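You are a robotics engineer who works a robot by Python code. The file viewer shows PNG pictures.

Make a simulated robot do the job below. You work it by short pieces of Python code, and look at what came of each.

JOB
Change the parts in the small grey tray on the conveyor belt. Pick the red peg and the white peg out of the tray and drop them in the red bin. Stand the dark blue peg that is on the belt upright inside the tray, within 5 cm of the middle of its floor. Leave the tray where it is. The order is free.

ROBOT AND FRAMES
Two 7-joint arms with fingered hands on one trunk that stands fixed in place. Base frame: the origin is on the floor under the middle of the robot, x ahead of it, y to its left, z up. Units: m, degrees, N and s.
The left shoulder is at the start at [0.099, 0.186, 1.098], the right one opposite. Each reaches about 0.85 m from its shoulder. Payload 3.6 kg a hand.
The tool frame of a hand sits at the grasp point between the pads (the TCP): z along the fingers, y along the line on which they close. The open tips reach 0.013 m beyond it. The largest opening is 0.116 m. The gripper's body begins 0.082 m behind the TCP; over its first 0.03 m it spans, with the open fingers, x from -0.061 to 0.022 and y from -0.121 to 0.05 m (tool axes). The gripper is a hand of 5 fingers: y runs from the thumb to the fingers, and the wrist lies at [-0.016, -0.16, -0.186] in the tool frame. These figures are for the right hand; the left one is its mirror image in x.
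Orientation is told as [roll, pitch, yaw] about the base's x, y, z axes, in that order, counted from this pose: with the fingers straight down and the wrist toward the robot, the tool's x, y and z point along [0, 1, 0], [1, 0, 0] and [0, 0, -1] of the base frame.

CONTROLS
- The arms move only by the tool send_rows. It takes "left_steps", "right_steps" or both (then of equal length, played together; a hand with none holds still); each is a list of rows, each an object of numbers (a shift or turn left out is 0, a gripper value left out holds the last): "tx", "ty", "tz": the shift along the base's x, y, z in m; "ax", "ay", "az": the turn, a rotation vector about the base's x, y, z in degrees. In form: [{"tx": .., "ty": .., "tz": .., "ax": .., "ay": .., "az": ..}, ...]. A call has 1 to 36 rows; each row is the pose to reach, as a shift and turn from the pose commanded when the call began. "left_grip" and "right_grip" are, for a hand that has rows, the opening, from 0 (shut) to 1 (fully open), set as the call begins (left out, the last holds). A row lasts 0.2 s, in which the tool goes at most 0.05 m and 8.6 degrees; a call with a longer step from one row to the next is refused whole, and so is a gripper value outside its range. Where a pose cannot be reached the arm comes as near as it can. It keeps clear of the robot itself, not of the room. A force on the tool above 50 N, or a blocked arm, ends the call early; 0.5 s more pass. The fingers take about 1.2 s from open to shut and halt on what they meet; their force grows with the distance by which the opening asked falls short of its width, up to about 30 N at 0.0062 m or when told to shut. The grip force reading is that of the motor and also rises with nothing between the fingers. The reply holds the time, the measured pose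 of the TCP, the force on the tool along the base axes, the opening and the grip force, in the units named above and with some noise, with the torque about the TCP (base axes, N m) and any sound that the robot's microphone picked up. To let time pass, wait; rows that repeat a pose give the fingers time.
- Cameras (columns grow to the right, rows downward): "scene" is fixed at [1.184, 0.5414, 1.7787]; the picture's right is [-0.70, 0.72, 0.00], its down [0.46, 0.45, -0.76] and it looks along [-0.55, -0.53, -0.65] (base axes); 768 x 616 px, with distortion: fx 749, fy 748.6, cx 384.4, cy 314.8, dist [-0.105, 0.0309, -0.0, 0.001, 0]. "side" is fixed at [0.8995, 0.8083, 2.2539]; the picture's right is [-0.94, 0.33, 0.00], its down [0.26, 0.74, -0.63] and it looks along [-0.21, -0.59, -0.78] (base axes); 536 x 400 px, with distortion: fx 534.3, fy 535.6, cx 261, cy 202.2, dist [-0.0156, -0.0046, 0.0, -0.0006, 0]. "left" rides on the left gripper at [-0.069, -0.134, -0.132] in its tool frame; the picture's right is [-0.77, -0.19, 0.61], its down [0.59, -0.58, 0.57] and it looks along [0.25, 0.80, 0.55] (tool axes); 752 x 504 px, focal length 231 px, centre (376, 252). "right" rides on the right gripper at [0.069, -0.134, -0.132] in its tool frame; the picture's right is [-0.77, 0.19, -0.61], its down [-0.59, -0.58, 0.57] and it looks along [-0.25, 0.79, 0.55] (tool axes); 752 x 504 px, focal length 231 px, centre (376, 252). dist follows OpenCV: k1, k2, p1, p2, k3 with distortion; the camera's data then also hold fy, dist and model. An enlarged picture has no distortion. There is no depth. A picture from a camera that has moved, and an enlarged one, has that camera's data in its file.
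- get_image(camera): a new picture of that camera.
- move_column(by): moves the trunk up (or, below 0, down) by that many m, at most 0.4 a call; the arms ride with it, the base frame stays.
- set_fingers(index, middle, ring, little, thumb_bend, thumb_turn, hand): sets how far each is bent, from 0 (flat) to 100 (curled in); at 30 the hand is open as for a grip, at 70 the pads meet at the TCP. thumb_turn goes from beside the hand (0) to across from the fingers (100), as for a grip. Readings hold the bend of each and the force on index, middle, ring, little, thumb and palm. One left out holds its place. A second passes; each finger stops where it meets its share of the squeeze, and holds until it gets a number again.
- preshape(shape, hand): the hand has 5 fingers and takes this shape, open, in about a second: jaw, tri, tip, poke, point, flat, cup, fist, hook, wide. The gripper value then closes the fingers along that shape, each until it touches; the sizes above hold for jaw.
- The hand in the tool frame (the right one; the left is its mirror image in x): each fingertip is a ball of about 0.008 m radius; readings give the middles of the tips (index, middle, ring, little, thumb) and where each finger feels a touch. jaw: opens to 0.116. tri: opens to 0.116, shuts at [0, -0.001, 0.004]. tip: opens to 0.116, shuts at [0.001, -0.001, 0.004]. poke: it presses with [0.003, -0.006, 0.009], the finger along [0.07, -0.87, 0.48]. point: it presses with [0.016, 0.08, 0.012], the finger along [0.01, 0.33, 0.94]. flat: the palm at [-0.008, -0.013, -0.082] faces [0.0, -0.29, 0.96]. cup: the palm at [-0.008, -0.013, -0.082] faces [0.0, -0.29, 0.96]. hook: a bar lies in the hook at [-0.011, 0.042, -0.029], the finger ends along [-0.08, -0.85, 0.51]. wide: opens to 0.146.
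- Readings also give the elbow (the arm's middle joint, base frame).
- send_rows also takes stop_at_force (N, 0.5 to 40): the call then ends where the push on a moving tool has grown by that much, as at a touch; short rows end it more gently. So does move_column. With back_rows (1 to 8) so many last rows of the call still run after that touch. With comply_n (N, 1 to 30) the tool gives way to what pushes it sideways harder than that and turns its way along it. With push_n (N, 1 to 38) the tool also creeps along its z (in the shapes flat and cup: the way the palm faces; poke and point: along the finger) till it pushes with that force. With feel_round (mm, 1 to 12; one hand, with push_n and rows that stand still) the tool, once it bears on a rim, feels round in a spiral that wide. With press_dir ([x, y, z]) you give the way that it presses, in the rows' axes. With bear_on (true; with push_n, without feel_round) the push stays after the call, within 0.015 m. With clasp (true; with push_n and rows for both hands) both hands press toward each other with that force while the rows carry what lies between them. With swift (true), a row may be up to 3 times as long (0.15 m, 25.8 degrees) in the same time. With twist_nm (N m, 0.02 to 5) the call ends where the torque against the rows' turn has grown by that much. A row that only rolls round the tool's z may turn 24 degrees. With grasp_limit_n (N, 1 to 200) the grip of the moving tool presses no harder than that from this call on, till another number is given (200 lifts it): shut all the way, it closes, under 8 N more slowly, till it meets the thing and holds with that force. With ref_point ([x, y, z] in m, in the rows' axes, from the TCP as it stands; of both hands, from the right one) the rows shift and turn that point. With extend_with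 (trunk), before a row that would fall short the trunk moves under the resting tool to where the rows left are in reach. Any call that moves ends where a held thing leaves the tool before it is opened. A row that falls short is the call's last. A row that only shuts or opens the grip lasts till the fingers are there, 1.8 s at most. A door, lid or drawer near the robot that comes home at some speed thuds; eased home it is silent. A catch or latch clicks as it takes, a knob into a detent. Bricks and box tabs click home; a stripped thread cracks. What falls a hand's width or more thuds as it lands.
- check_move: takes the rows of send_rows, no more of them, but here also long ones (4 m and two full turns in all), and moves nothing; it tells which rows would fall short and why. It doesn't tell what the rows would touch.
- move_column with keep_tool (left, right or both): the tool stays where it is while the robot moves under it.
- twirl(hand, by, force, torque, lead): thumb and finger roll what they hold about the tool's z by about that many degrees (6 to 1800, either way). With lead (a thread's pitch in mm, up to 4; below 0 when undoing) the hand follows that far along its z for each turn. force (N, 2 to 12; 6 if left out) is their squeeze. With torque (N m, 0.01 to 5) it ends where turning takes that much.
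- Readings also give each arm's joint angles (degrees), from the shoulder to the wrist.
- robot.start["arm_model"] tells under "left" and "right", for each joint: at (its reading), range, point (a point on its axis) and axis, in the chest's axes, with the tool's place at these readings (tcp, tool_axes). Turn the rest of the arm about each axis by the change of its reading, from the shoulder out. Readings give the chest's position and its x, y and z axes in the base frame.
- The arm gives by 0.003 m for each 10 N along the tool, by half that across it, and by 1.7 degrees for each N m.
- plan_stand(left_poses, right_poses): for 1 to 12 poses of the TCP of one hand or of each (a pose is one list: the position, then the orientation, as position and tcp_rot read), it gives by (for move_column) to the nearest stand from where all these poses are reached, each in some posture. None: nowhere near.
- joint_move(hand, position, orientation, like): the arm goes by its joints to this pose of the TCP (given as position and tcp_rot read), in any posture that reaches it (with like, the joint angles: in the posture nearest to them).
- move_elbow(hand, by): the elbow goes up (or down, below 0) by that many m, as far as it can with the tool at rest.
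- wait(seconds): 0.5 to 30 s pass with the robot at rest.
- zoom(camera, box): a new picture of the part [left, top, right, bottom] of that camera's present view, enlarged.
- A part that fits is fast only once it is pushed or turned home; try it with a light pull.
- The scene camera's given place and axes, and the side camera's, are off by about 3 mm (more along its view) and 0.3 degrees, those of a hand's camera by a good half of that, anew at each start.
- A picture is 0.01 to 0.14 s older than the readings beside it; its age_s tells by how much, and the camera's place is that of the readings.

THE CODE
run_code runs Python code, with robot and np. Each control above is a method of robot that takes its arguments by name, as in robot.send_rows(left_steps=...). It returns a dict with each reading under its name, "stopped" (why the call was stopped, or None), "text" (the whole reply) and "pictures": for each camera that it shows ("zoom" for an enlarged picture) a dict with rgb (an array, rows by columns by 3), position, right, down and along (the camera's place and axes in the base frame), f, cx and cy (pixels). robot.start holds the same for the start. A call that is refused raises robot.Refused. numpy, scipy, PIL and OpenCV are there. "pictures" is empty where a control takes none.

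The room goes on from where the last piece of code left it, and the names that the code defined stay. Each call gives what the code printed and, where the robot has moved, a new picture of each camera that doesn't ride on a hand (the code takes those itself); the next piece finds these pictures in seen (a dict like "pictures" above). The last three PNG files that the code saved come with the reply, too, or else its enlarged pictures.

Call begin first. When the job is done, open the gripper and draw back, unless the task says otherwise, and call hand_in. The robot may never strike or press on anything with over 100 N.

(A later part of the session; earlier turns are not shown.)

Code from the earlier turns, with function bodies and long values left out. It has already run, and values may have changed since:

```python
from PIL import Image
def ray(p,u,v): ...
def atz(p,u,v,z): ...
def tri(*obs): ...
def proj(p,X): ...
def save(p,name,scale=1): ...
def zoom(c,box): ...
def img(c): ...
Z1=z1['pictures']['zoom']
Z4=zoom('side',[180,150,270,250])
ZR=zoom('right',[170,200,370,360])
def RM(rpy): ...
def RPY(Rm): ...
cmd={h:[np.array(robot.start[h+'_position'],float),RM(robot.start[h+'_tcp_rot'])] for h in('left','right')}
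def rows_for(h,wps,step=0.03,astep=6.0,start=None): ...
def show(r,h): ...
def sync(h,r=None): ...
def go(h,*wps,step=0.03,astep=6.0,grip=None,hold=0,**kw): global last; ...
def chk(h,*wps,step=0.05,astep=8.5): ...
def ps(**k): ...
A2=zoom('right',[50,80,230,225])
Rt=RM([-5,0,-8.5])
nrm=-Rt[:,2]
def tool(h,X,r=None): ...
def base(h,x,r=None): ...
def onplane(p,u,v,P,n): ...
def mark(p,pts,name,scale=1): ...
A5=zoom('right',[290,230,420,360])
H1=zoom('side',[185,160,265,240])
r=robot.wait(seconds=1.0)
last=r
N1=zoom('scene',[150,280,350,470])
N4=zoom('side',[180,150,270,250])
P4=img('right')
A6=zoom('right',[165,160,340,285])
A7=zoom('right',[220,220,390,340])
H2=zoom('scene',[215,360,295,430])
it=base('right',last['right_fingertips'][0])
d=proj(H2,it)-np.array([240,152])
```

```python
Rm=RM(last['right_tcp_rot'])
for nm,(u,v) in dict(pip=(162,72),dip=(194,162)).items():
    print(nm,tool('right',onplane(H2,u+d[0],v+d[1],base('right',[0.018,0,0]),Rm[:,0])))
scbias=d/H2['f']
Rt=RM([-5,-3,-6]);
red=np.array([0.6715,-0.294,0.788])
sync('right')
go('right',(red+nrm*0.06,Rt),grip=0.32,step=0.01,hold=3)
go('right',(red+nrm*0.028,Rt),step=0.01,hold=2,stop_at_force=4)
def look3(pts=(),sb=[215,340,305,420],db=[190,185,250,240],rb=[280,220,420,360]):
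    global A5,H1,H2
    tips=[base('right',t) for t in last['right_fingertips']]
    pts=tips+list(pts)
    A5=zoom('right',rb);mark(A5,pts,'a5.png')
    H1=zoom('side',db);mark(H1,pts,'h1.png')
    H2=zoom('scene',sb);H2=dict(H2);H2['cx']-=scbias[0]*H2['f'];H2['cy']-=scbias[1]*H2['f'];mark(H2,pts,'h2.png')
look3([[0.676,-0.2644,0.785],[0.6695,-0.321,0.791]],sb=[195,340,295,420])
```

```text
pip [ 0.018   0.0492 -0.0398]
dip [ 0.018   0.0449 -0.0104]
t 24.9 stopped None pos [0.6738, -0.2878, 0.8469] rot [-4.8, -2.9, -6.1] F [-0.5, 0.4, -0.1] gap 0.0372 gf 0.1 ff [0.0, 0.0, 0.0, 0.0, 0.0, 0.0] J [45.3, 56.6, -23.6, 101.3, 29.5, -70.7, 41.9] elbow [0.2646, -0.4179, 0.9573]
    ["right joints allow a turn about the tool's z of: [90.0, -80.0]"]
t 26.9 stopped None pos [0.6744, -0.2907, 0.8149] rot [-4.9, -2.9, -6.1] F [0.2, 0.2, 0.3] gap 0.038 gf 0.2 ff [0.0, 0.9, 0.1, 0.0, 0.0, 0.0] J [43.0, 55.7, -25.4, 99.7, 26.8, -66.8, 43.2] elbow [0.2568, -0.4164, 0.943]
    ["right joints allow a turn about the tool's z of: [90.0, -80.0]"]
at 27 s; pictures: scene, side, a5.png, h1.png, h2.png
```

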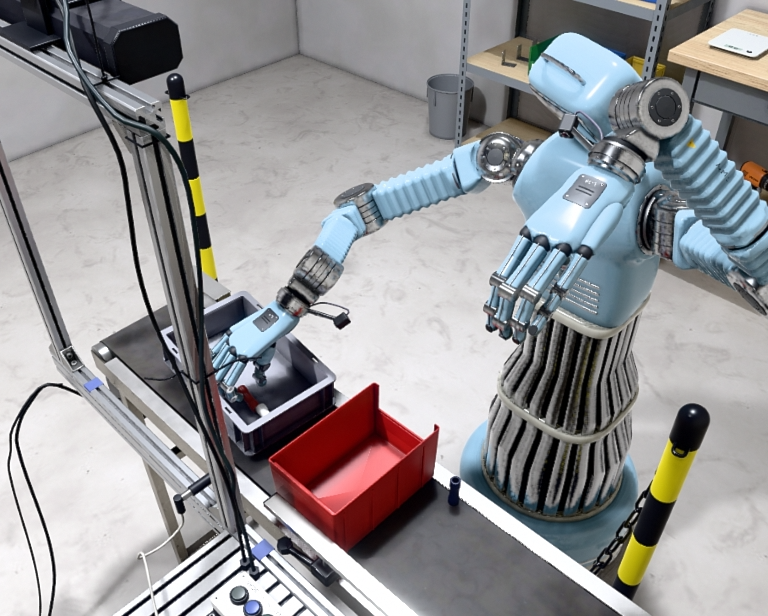

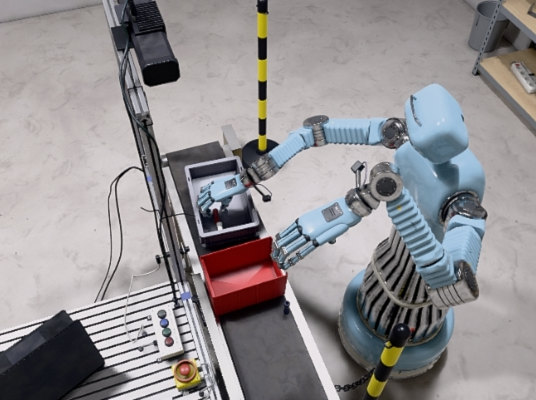

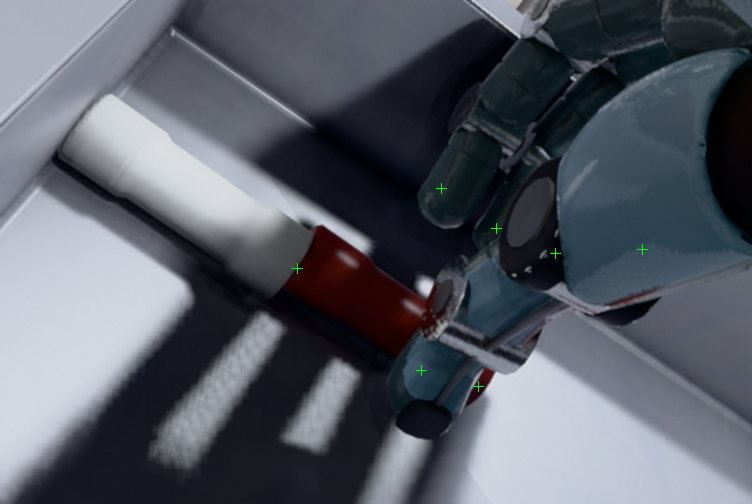

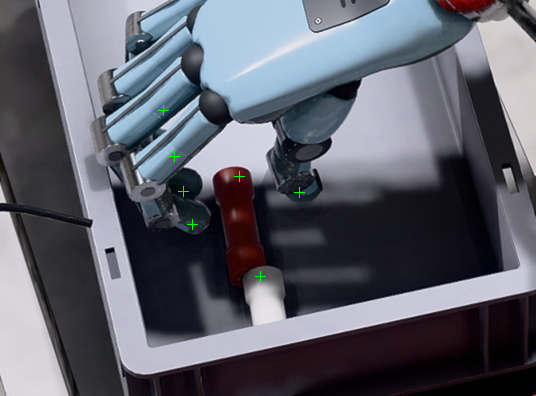

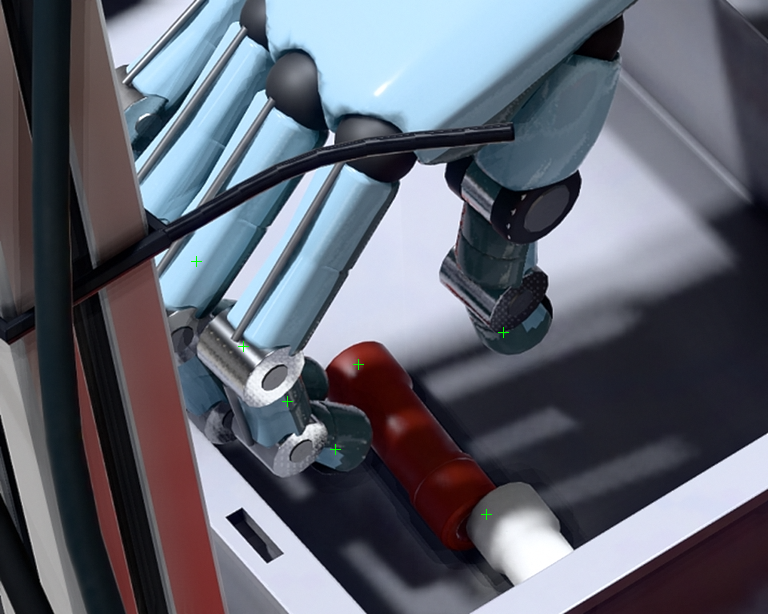

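```python
print(last['text'])
N1=zoom('scene',[150,280,350,470]);N4=zoom('side',[180,150,270,250])
Image.fromarray(((N1['rgb'].astype(int)+Z1['rgb'])//2).astype(np.uint8)).save('b1.png')
Image.fromarray(((N4['rgb'].astype(int)+Z4['rgb'])//2).astype(np.uint8)).save('b4.png')
```

```text
time_s: 26.9
left_position: [0.5793, 0.2008, 1.2387]
left_tcp_rot: [0.0, 0.1, 0.0]
left_wrist_force: [0.5, 0.1, 0.1]
left_mean force: [0.2, -0.55, -0.23]
left_torque: [-0.01, 0.02, 0.0]
left_finger_gap: 0.1157
left_finger_force: 0.1
left_shape: jaw
left_bend: [30.0, 30.0, 30.0, 30.0, 30.0, 98.0]
left_finger forces: [0.0, 0.0, 0.1, 0.0, 0.1, 0.0]
left_fingertips: [[-0.0091, 0.066, 0.0052], [0.0106, 0.0662, 0.0057], [0.0282, 0.0662, 0.0], [0.0437, 0.0662, -0.0202], [0.0004, -0.067, 0.0043]]
left_joint angles: [109.9, 70.9, -40.1, 92.7, 75.7, -101.8, 42.5]
left_elbow: [0.3062, 0.3915, 1.2213]
right_position: [0.6744, -0.2907, 0.8149]
right_tcp_rot: [-4.9, -2.9, -6.1]
right_wrist_force: [0.2, 0.2, 0.3]
right_mean force: [-0.59, 0.09, 0.02]
right_torque: [0.01, 0.03, -0.01]
right_finger_gap: 0.038
right_finger_force: 0.2
right_shape: jaw
right_bend: [57.0, 57.0, 57.0, 57.0, 57.0, 100.0]
right_finger forces: [0.0, 0.9, 0.1, 0.0, 0.0, 0.0]
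right_fingertips: [[0.0093, 0.0259, 0.0037], [-0.0102, 0.0269, 0.0043], [-0.0277, 0.0281, 0.0], [-0.0435, 0.0306, -0.017], [0.0, -0.0265, 0.0041]]
right_touch: [-, [-0.0099, 0.064, -0.0241], -, -, -]
right_joint angles: [43.0, 55.7, -25.4, 99.7, 26.8, -66.8, 43.2]
right_elbow: [0.2568, -0.4164, 0.943]
right joints allow a turn about the tool's z of: [90.0, -80.0]
trunk travel left (down, up): [-0.275, 0.487]
chest position: [0.0566, 0.0005, 1.083]
chest axes: [[0.9828, -0.0001, -0.1848], [0.0001, 1.0, 0.0001], [0.1848, -0.0001, 0.9828]]
at 27 s; pictures: b1.png, b4.png
```

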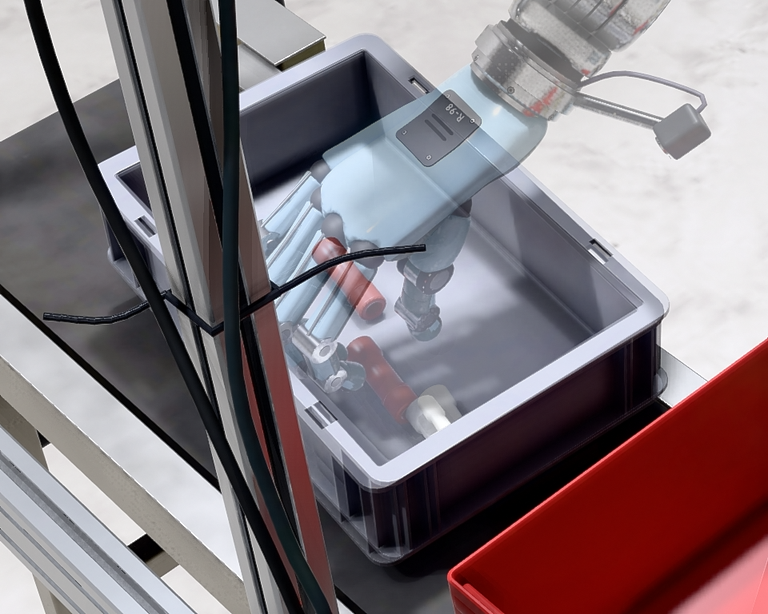

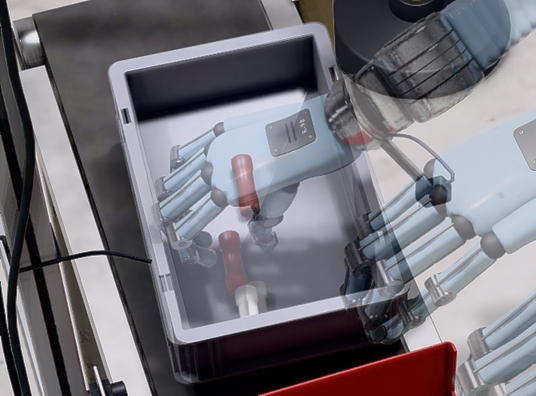

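```python
sync('right')
p=cmd['right'][0]
go('right',(p+[-0.008,0,0.004],Rt),(p+[-0.015,-0.01,0.13],Rt),step=0.015,hold=1)
r=robot.preshape(shape='tip',hand='right');last=r;print(r['right_bend'],r['right_fingertips'])
r=robot.send_rows(right_steps=[{}]*3,right_grip=0.33);last=r;print(r['right_finger_gap'],r['right_bend'],r['right_fingertips'])
look3([],sb=[180,220,320,370],db=[185,130,275,205],rb=[300,180,480,360])
```

```text
t 29.4 stopped None pos [0.6584, -0.3005, 0.945] rot [-4.8, -2.9, -6.0] F [0.3, 0.2, -0.1] gap 0.0375 gf 0.0 ff [0.0, 0.0, 0.1, 0.1, 0.0, 0.1] J [52.0, 63.4, -18.1, 105.7, 40.5, -80.5, 39.1] elbow [0.2718, -0.4345, 1.0024]
    ["right joints allow a turn about the tool's z of: [100.0, -80.0]"]
[31.0, 91.0, 93.0, 94.0, 37.0, 98.0] [[0.001, 0.0647, 0.0053], [-0.0091, -0.0199, -0.0389], [-0.0266, -0.0252, -0.0484], [-0.037, -0.0269, -0.0567], [-0.0001, -0.0654, 0.0044]]
0.0379 [57.0, 92.0, 95.0, 96.0, 57.0, 100.0] [[-0.0001, 0.0254, 0.0036], [-0.0104, -0.021, -0.0407], [-0.0252, -0.026, -0.0509], [-0.0372, -0.0293, -0.0604], [0.0009, -0.0282, 0.0037]]
at 33 s; pictures: scene, side, a5.png, h1.png, h2.png
```

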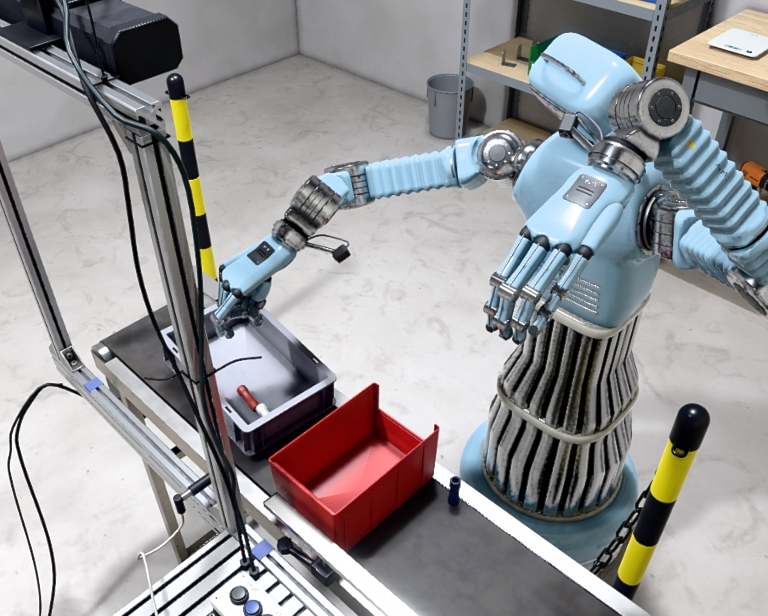

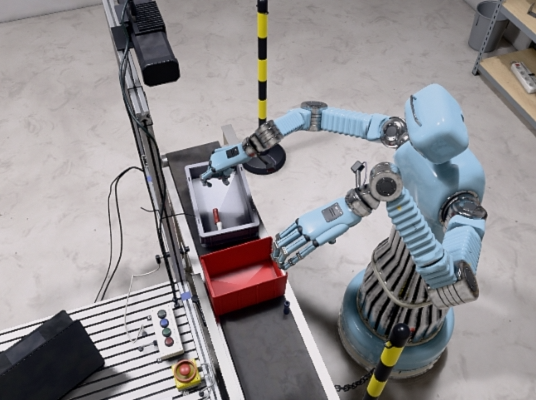

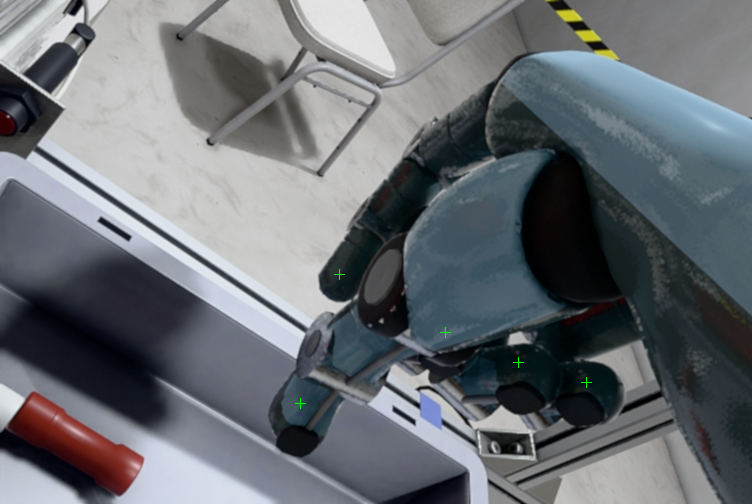

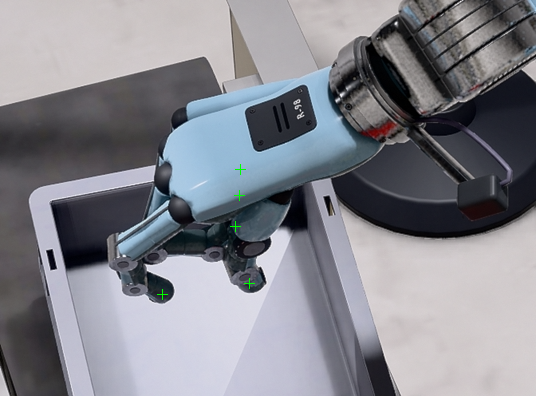

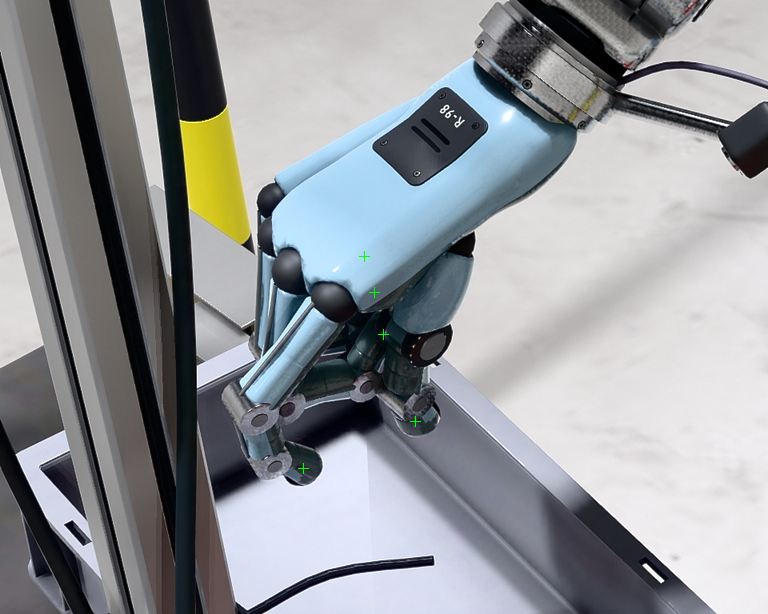

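```python
print('pip',tool('right',tri((H2,259,419),(H1,124,263))[0]),'dip',tool('right',tri((H2,275,466),(H1,135,290))[0]))
print('mid pip',tool('right',onplane(H2,288,409,base('right',[-0.002,0,0]),RM(last['right_tcp_rot'])[:,0])),'mid dip',tool('right',onplane(H2,364,386,base('right',[-0.002,0,0]),RM(last['right_tcp_rot'])[:,0])))
def szoom(b):
    H=dict(zoom('scene',b));H['cx']-=scbias[0]*H['f'];H['cy']-=scbias[1]*H['f'];return H
Rt=RM([-5,-7,-7]);sync('right')
go('right',([0.668,-0.288,0.87],Rt),step=0.015,hold=2)
A7=zoom('right',[210,200,400,350]);save(A7,'a7.png')
H2=szoom([215,360,295,435]);save(H2,'h2.png')
```

```text
pip [ 0.0084  0.0491 -0.0435] dip [ 0.0072  0.0428 -0.0133]
mid pip [-0.002   0.0298 -0.0306] mid dip [-0.002  -0.006  -0.0254]
t 34.4 stopped None pos [0.6682, -0.2866, 0.87] rot [-4.9, -6.9, -7.0] F [0.0, 1.0, -0.4] gap 0.0383 gf 0.0 ff [0.0, 0.0, 0.0, 0.0, 0.0, 0.0] J [44.2, 58.3, -22.8, 106.4, 26.4, -71.6, 45.9] elbow [0.2596, -0.4238, 0.957]
    ["right joints allow a turn about the tool's z of: [60.0, -90.0]"]
at 34 s; pictures: scene, side, a7.png, h2.png
```

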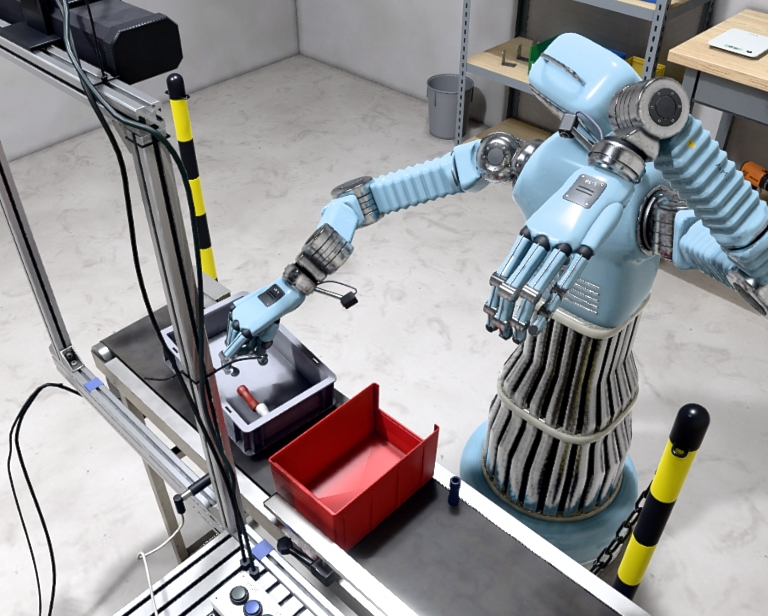

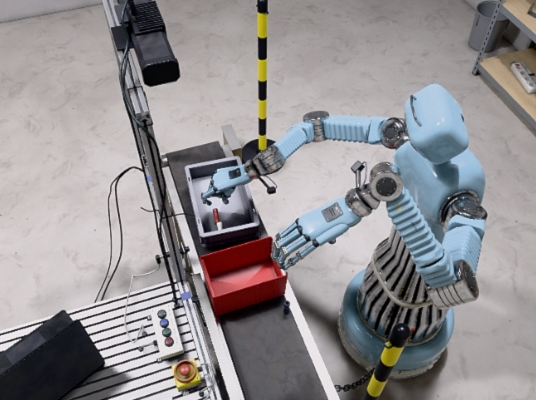

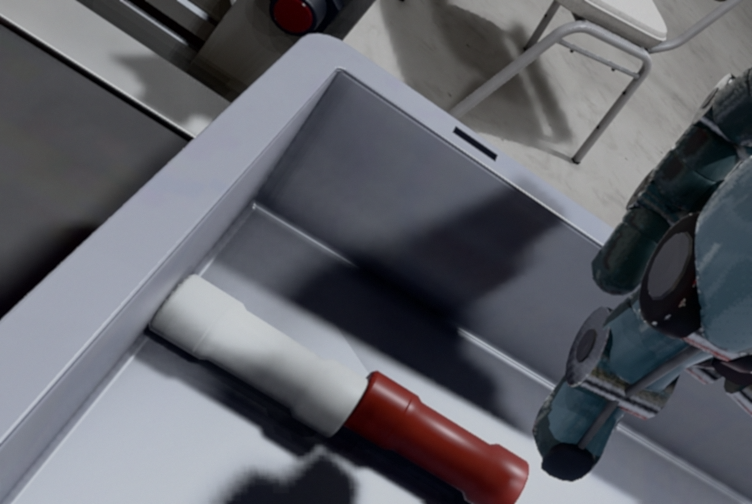

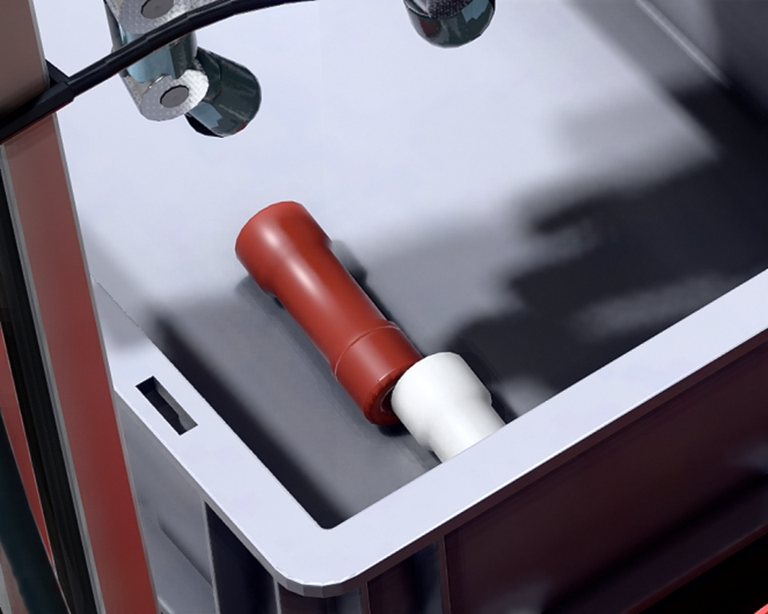

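```python
a=tri((A7,358,403),(H2,398,391));b=tri((A7,512,486),(H2,269,231));print(a,b)
print('white -y',tri((A7,348,406),(H2,428,382)))
fc=tri((A7,339,69),(H2,325,530));print('rim corner',fc)
fp=np.array([0.6725,-0.293,0.788])
print(onplane(A7,358,403,fp,nrm),onplane(A7,512,486,fp,nrm),onplane(A7,172,303,fp,nrm),onplane(A7,255,204,fp-nrm*0.01,nrm))
red=(a[0]+b[0])/2;print(red)
sync('right')
go('right',(red+nrm*0.03+[-0.002,0,0],Rt),step=0.01,hold=2,stop_at_force=3)
print(last.get('right_touch'))
look3([a[0],b[0]],sb=[195,340,295,420])
```

```text
(array([ 0.6785, -0.2653,  0.7842]), [0.0007, 0.0007]) (array([ 0.6719, -0.3194,  0.7918]), [0.0003, 0.0003])
white -y (array([ 0.6735, -0.2611,  0.7869]), [0.0002, 0.0002])
rim corner (array([ 0.7398, -0.2038,  0.8362]), [0.0002, 0.0002])
[ 0.677  -0.264   0.7854] [ 0.6728 -0.3201  0.7903] [ 0.6813 -0.2057  0.7803] [ 0.7401 -0.2112  0.77  ]
[ 0.6752 -0.2924  0.788 ]
t 37.2 stopped None pos [0.6723, -0.2909, 0.8183] rot [-4.9, -6.9, -7.0] F [0.9, 0.4, 0.8] gap 0.0383 gf 0.0 ff [0.0, 0.0, 0.1, 0.1, 0.0, 0.0] J [40.2, 55.3, -24.5, 102.5, 21.2, -65.2, 46.6] elbow [0.2485, -0.4179, 0.9365]
    ["right joints allow a turn about the tool's z of: [100.0, -30.0]"]
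None
at 37 s; pictures: scene, side, a5.png, h1.png, h2.png
```

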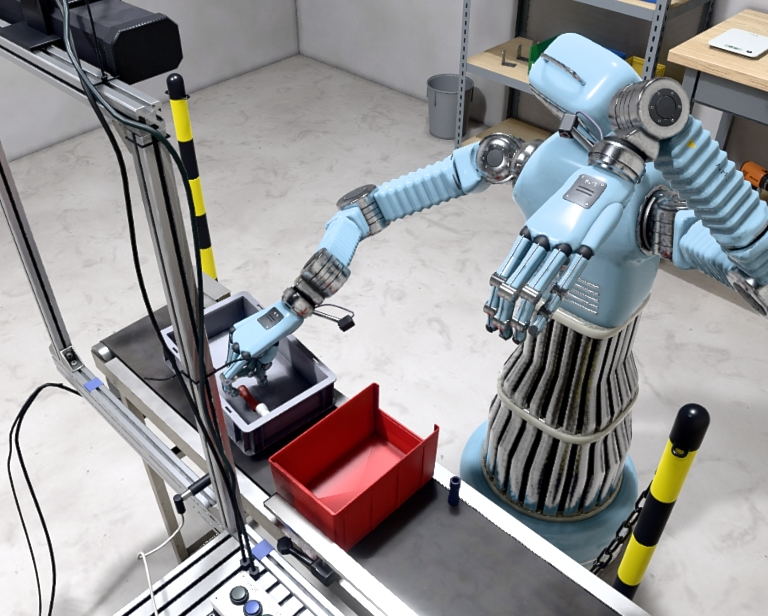

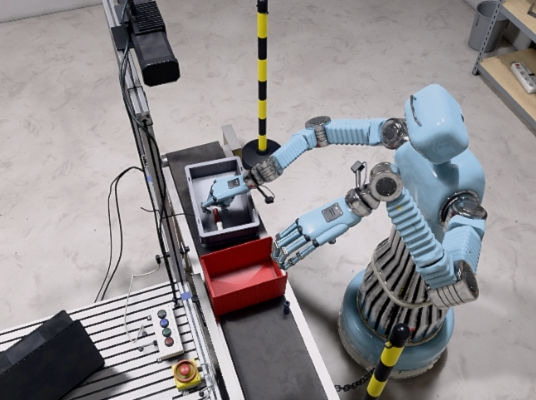

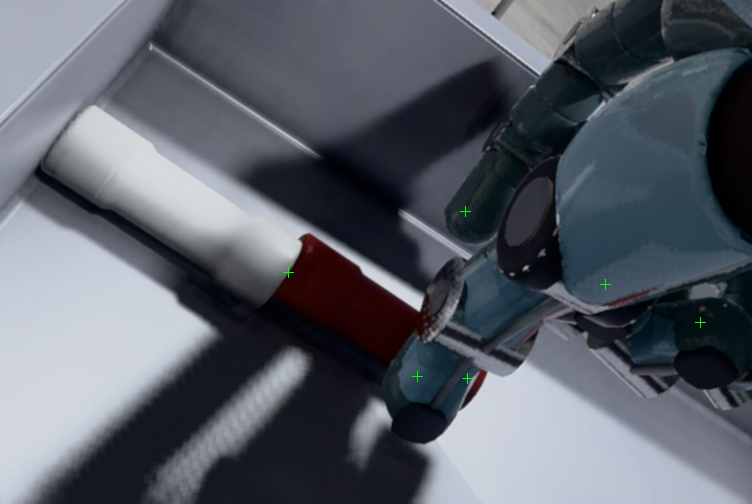

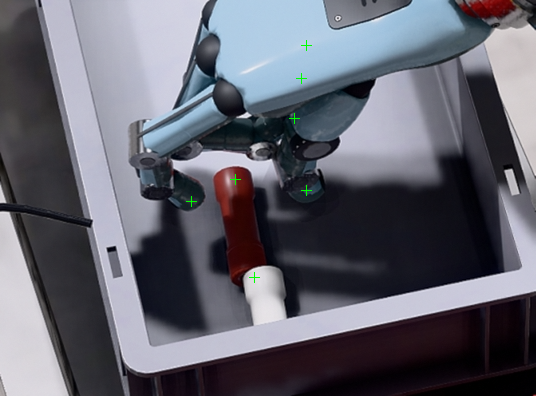

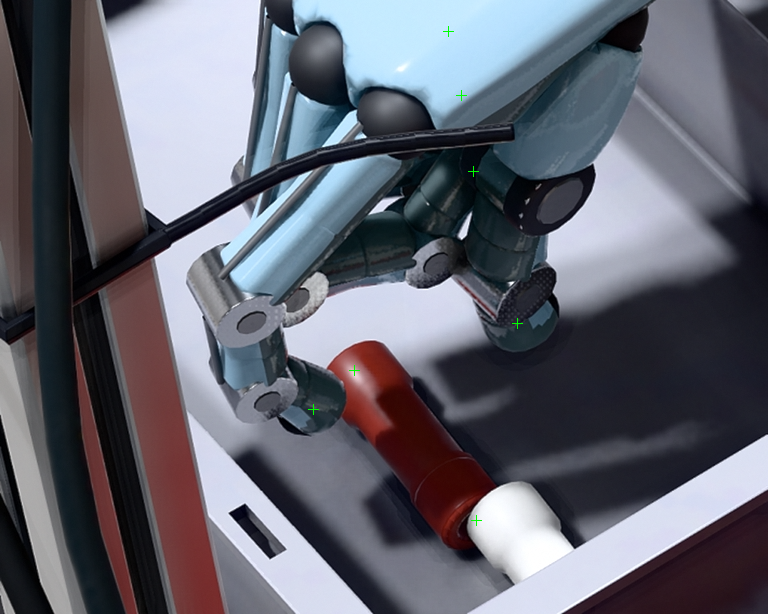

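```python
sync('right');Rt=RM([-5,-4,-7])
red=np.array([0.6745,-0.2925,0.788])
go('right',(red+nrm*0.014,Rt),step=0.005,hold=1,stop_at_force=2.5)
print(last.get('right_touch'))
if not last['stopped']:
    sync('right')
    go('right',(red+nrm*0.0045,Rt),step=0.002,hold=1,stop_at_force=2)
    print(last.get('right_touch'))
look3([a[0],b[0]],sb=[195,340,295,420])
```

```text
t 38.3 stopped None pos [0.6763, -0.2914, 0.803] rot [-4.9, -4.4, -6.9] F [1.1, -0.1, 0.4] gap 0.0383 gf 0.2 ff [0.0, 0.0, 0.0, 0.0, 0.0, 0.2] J [41.4, 54.2, -25.6, 99.3, 22.8, -65.1, 45.0] elbow [0.2508, -0.4147, 0.9336]
    ["right joints allow a turn about the tool's z of: [90.0, -80.0]"]
None
RESYNC err 0.0012649962761750184
t 40.3 stopped stopped in row 7 (right hand): the force on the tool changed by as much as was asked; the commanded pose now lies on the row's line, as far along as the tool got pos [0.6748, -0.2914, 0.7935] rot [-5.4, -4.1, -6.8] F [0.5, -0.7, 0.9] gap 0.0384 gf 0.0 ff [0.0, 0.1, 0.1, 0.0, 1.8, 0.0] J [41.0, 53.6, -26.1, 98.5, 22.0, -64.5, 44.9] elbow [0.2554, -0.4107, 0.9277]
    ["right joints allow a turn about the tool's z of: [90.0, -80.0]", "stopped in row 7 (right hand): the force on the tool changed by as much as was asked; the commanded pose now lies on the row's line, as far along as the tool got"]
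[None, None, None, None, [0.0014, -0.0288, 0.0125]]
at 40 s; pictures: scene, side, a5.png, h1.png, h2.png
```

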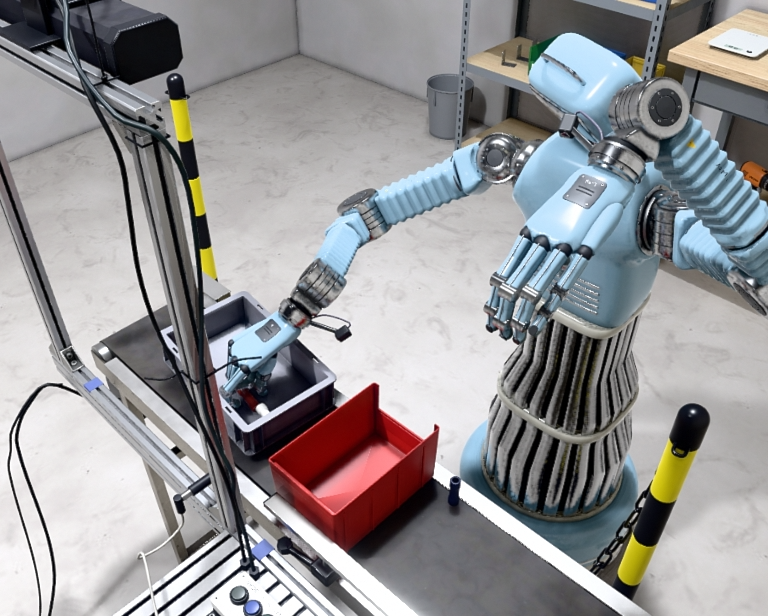

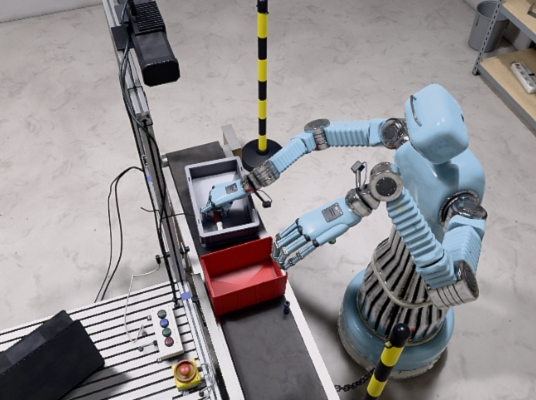

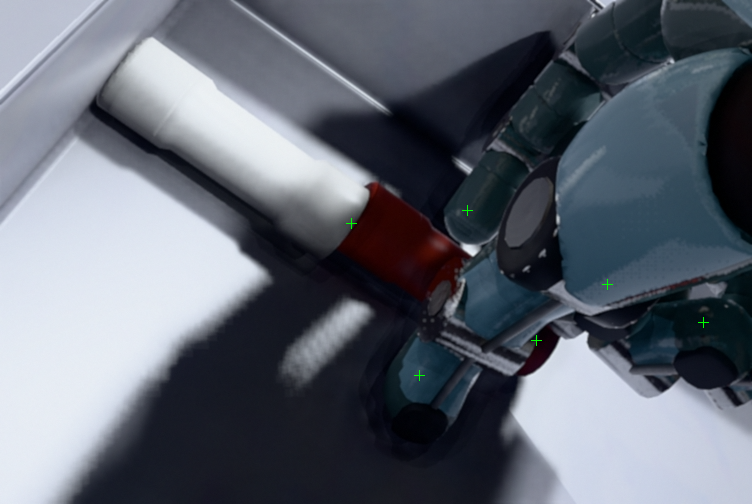

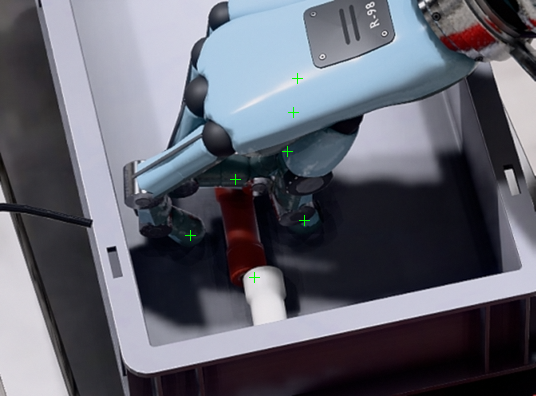

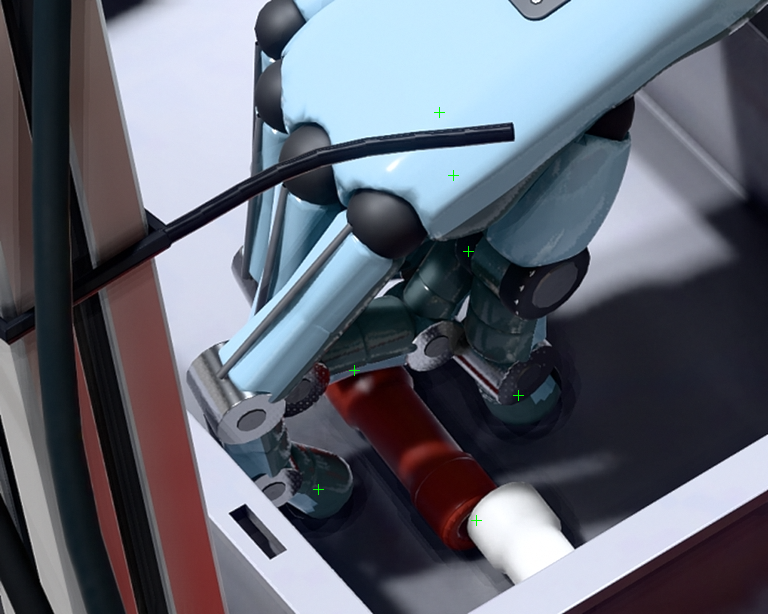

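```python
p,Rc=cmd['right']
go('right',(p+nrm*0.0008,Rc),hold=1)
r=go('right',(cmd['right'][0],Rc),grip=0.0,grasp_limit_n=6,hold=4)
print(r.get('right_touch'),r['right_fingertips'])
look3([],sb=[195,340,295,420])
```

```text
t 41.1 stopped None pos [0.6747, -0.2914, 0.7934] rot [-5.4, -4.1, -6.8] F [-0.9, 1.1, 1.4] gap 0.0372 gf 0.0 ff [0.0, 0.0, 0.0, 0.0, 1.4, 0.0] J [41.0, 53.6, -26.1, 98.5, 21.9, -64.5, 44.9] elbow [0.2554, -0.4107, 0.9277]
    ["right joints allow a turn about the tool's z of: [90.0, -80.0]"]
t 43.3 stopped None pos [0.6751, -0.2909, 0.794] rot [-5.4, -4.1, -6.8] F [-0.8, 0.7, 1.5] gap 0.0111 gf 6.4 ff [5.3, 0.0, 0.1, 0.0, 7.0, 0.0] J [41.0, 53.6, -26.1, 98.5, 22.1, -64.6, 44.9] elbow [0.2507, -0.4111, 0.9319]
    ["right joints allow a turn about the tool's z of: [90.0, -80.0]"]
[[0.001, 0.007, 0.0036], None, None, None, [0.0023, -0.0121, 0.0059]] [[0.0009, 0.0128, 0.0048], [-0.0092, -0.0237, -0.0429], [-0.0262, -0.028, -0.063], [-0.0388, -0.0284, -0.0707], [0.0015, -0.0158, 0.0034]]
at 43 s; pictures: scene, side, a5.png, h1.png, h2.png
```

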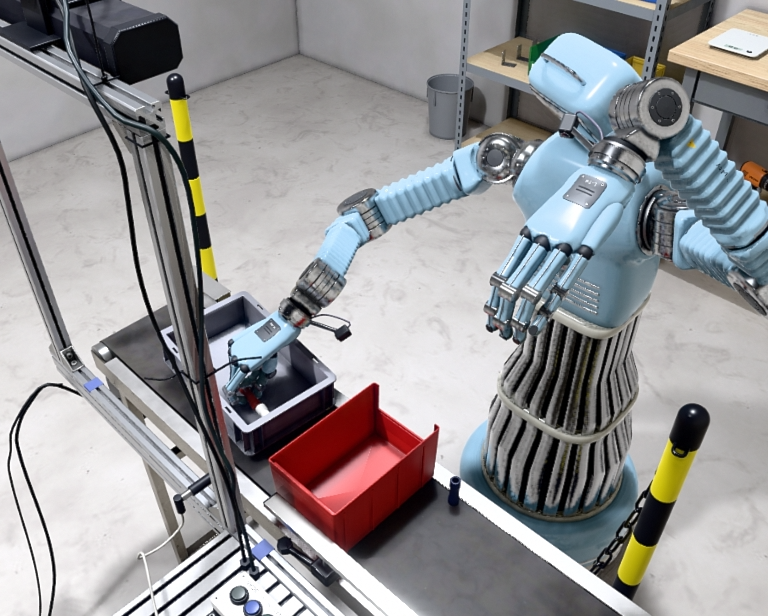

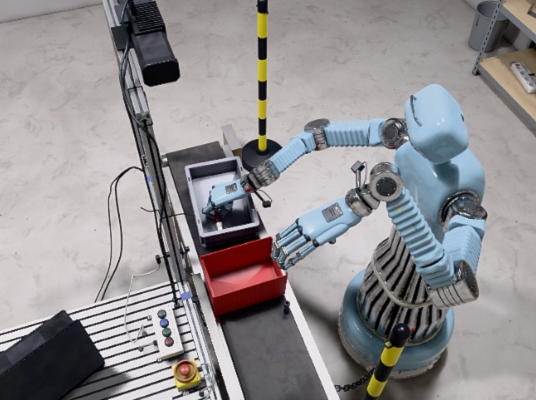

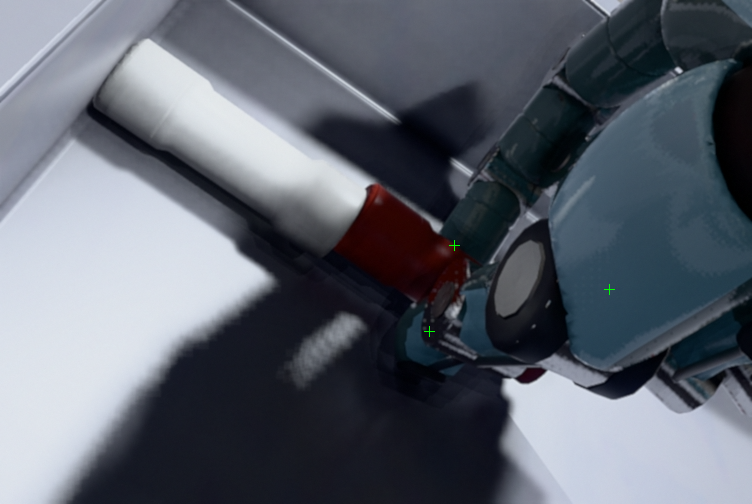

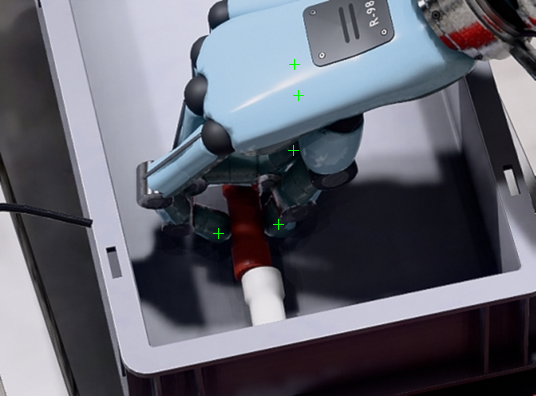

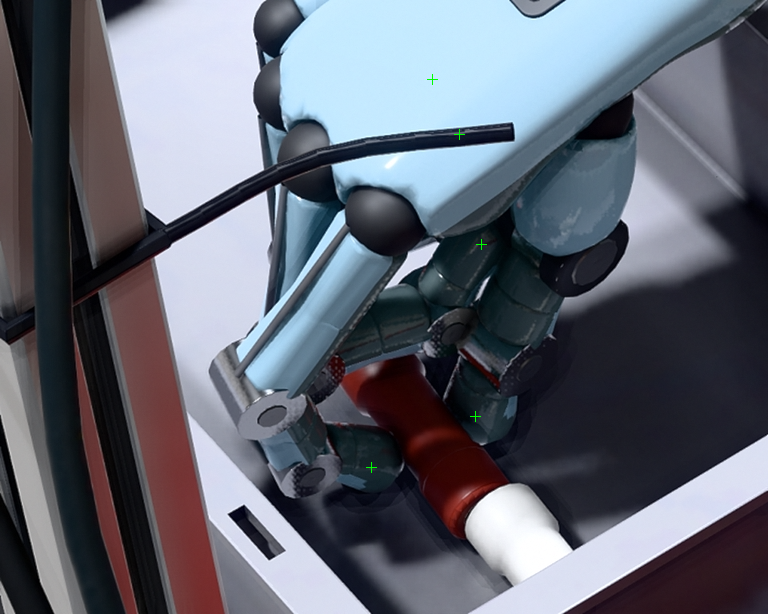

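```python
p,Rc=cmd['right']
go('right',(p+nrm*0.006+[-0.001,-0.003,0],Rc),(p+nrm*0.03+[-0.008,-0.008,0],Rc),step=0.005,hold=1)
print(last.get('right_touch'))
if last['right_finger_gap']>0.008 and not last['stopped']:
    go('right',([0.655,-0.29,0.93],Rc),step=0.012,hold=1)
    print(last.get('right_touch'))
look3([],sb=[180,260,320,430],db=[185,140,275,240],rb=[260,200,440,380])
chk('right',([0.65,-0.003,0.94],[0,-4,0]),([0.66,-0.003,0.80],[0,-4,0]))
```

```text
t 45.2 stopped None pos [0.6682, -0.2951, 0.8245] rot [-5.4, -4.2, -6.9] F [0.1, 0.8, -0.4] gap 0.011 gf 6.0 ff [4.9, 0.0, 0.0, 0.1, 4.8, 0.1] J [41.6, 56.3, -23.9, 102.1, 25.2, -68.0, 44.2] elbow [0.2512, -0.4204, 0.9436]
    ["right joints allow a turn about the tool's z of: [90.0, -80.0]"]
[[0.0017, 0.007, 0.0041], None, None, None, [0.0015, -0.0107, 0.0032]]
t 47.5 stopped None pos [0.6545, -0.2895, 0.9298] rot [-5.4, -4.2, -6.9] F [-0.2, -0.6, -0.4] gap 0.011 gf 6.0 ff [4.9, 0.1, 0.0, 0.1, 4.8, 0.0] J [50.1, 61.3, -18.8, 108.3, 35.5, -81.3, 41.9] elbow [0.2709, -0.4278, 0.9896]
    ["right joints allow a turn about the tool's z of: [100.0, -90.0]"]
[[0.0006, 0.0069, 0.0043], None, None, None, [0.0013, -0.0104, 0.0032]]
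every row is in reach
right fingertips at the last pose, as now bent (base frame): [[0.673, -0.002, 0.795], [0.633, -0.012, 0.84], [0.63, -0.029, 0.862], [0.628, -0.041, 0.869], [0.644, -0.001, 0.794]]
at 48 s; pictures: scene, side, a5.png, h1.png, h2.png
```

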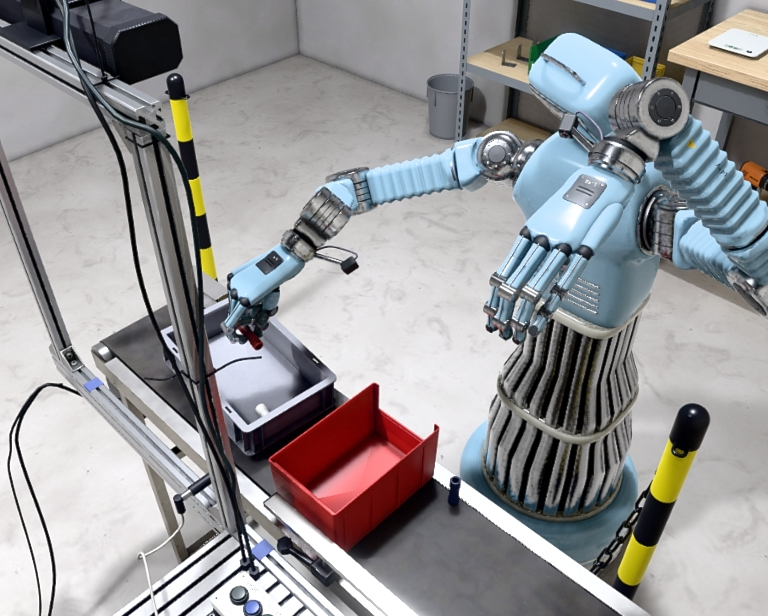

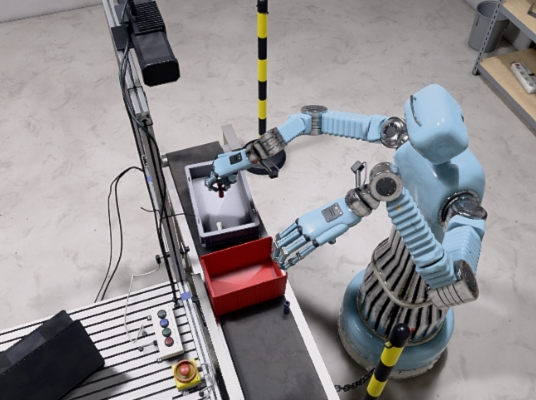

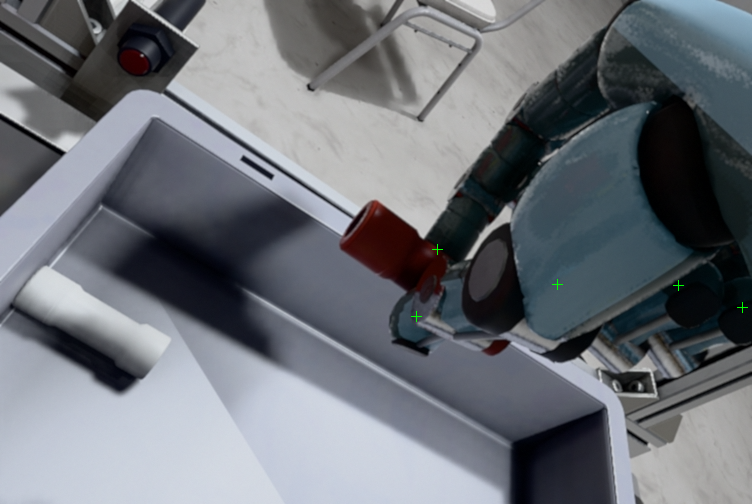

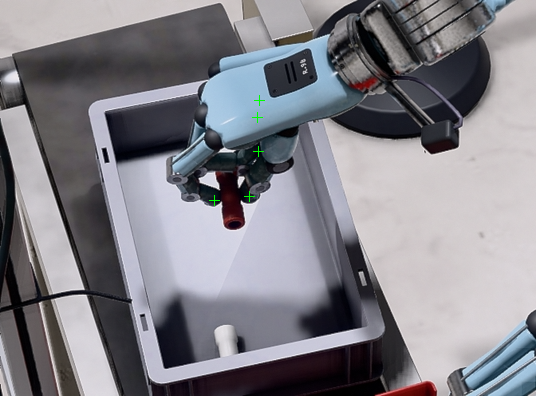

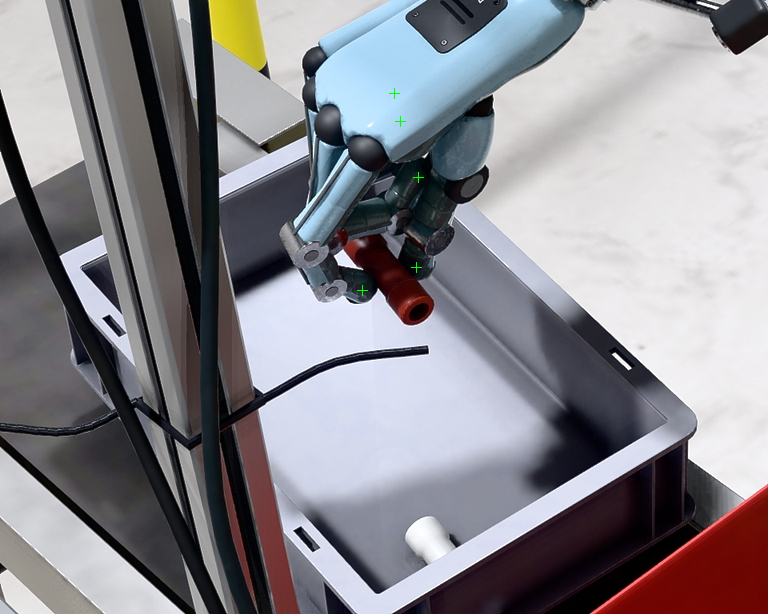

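```python
Rb=RM([0,-4,0])
go('right',([0.65,-0.25,0.94],Rc),([0.65,-0.003,0.94],Rb),([0.665,-0.003,0.90],Rb),step=0.02,hold=2)
print(last.get('right_touch'))
P5=img('right');save(P5,'p5.png',1.5)
H1=zoom('side',[185,190,315,330]);save(H1,'h1.png')
H2=szoom([250,330,470,560]);save(H2,'h2.png')
```

```text
t 51.8 stopped None pos [0.6637, -0.0033, 0.8989] rot [0.0, -4.1, -0.1] F [-1.0, 0.2, -0.1] gap 0.0109 gf 6.0 ff [4.8, 0.1, 0.0, 0.1, 4.9, 0.1] J [69.2, 29.5, -41.6, 100.5, 18.5, -90.9, 58.7] elbow [0.3751, -0.2634, 0.9642]
    ["right joints allow a turn about the tool's z of: [40.0, -100.0]"]
[[0.0007, 0.0075, 0.0042], None, None, None, [0.0019, -0.0097, 0.003]]
at 52 s; pictures: scene, side, p5.png, h1.png, h2.png
```

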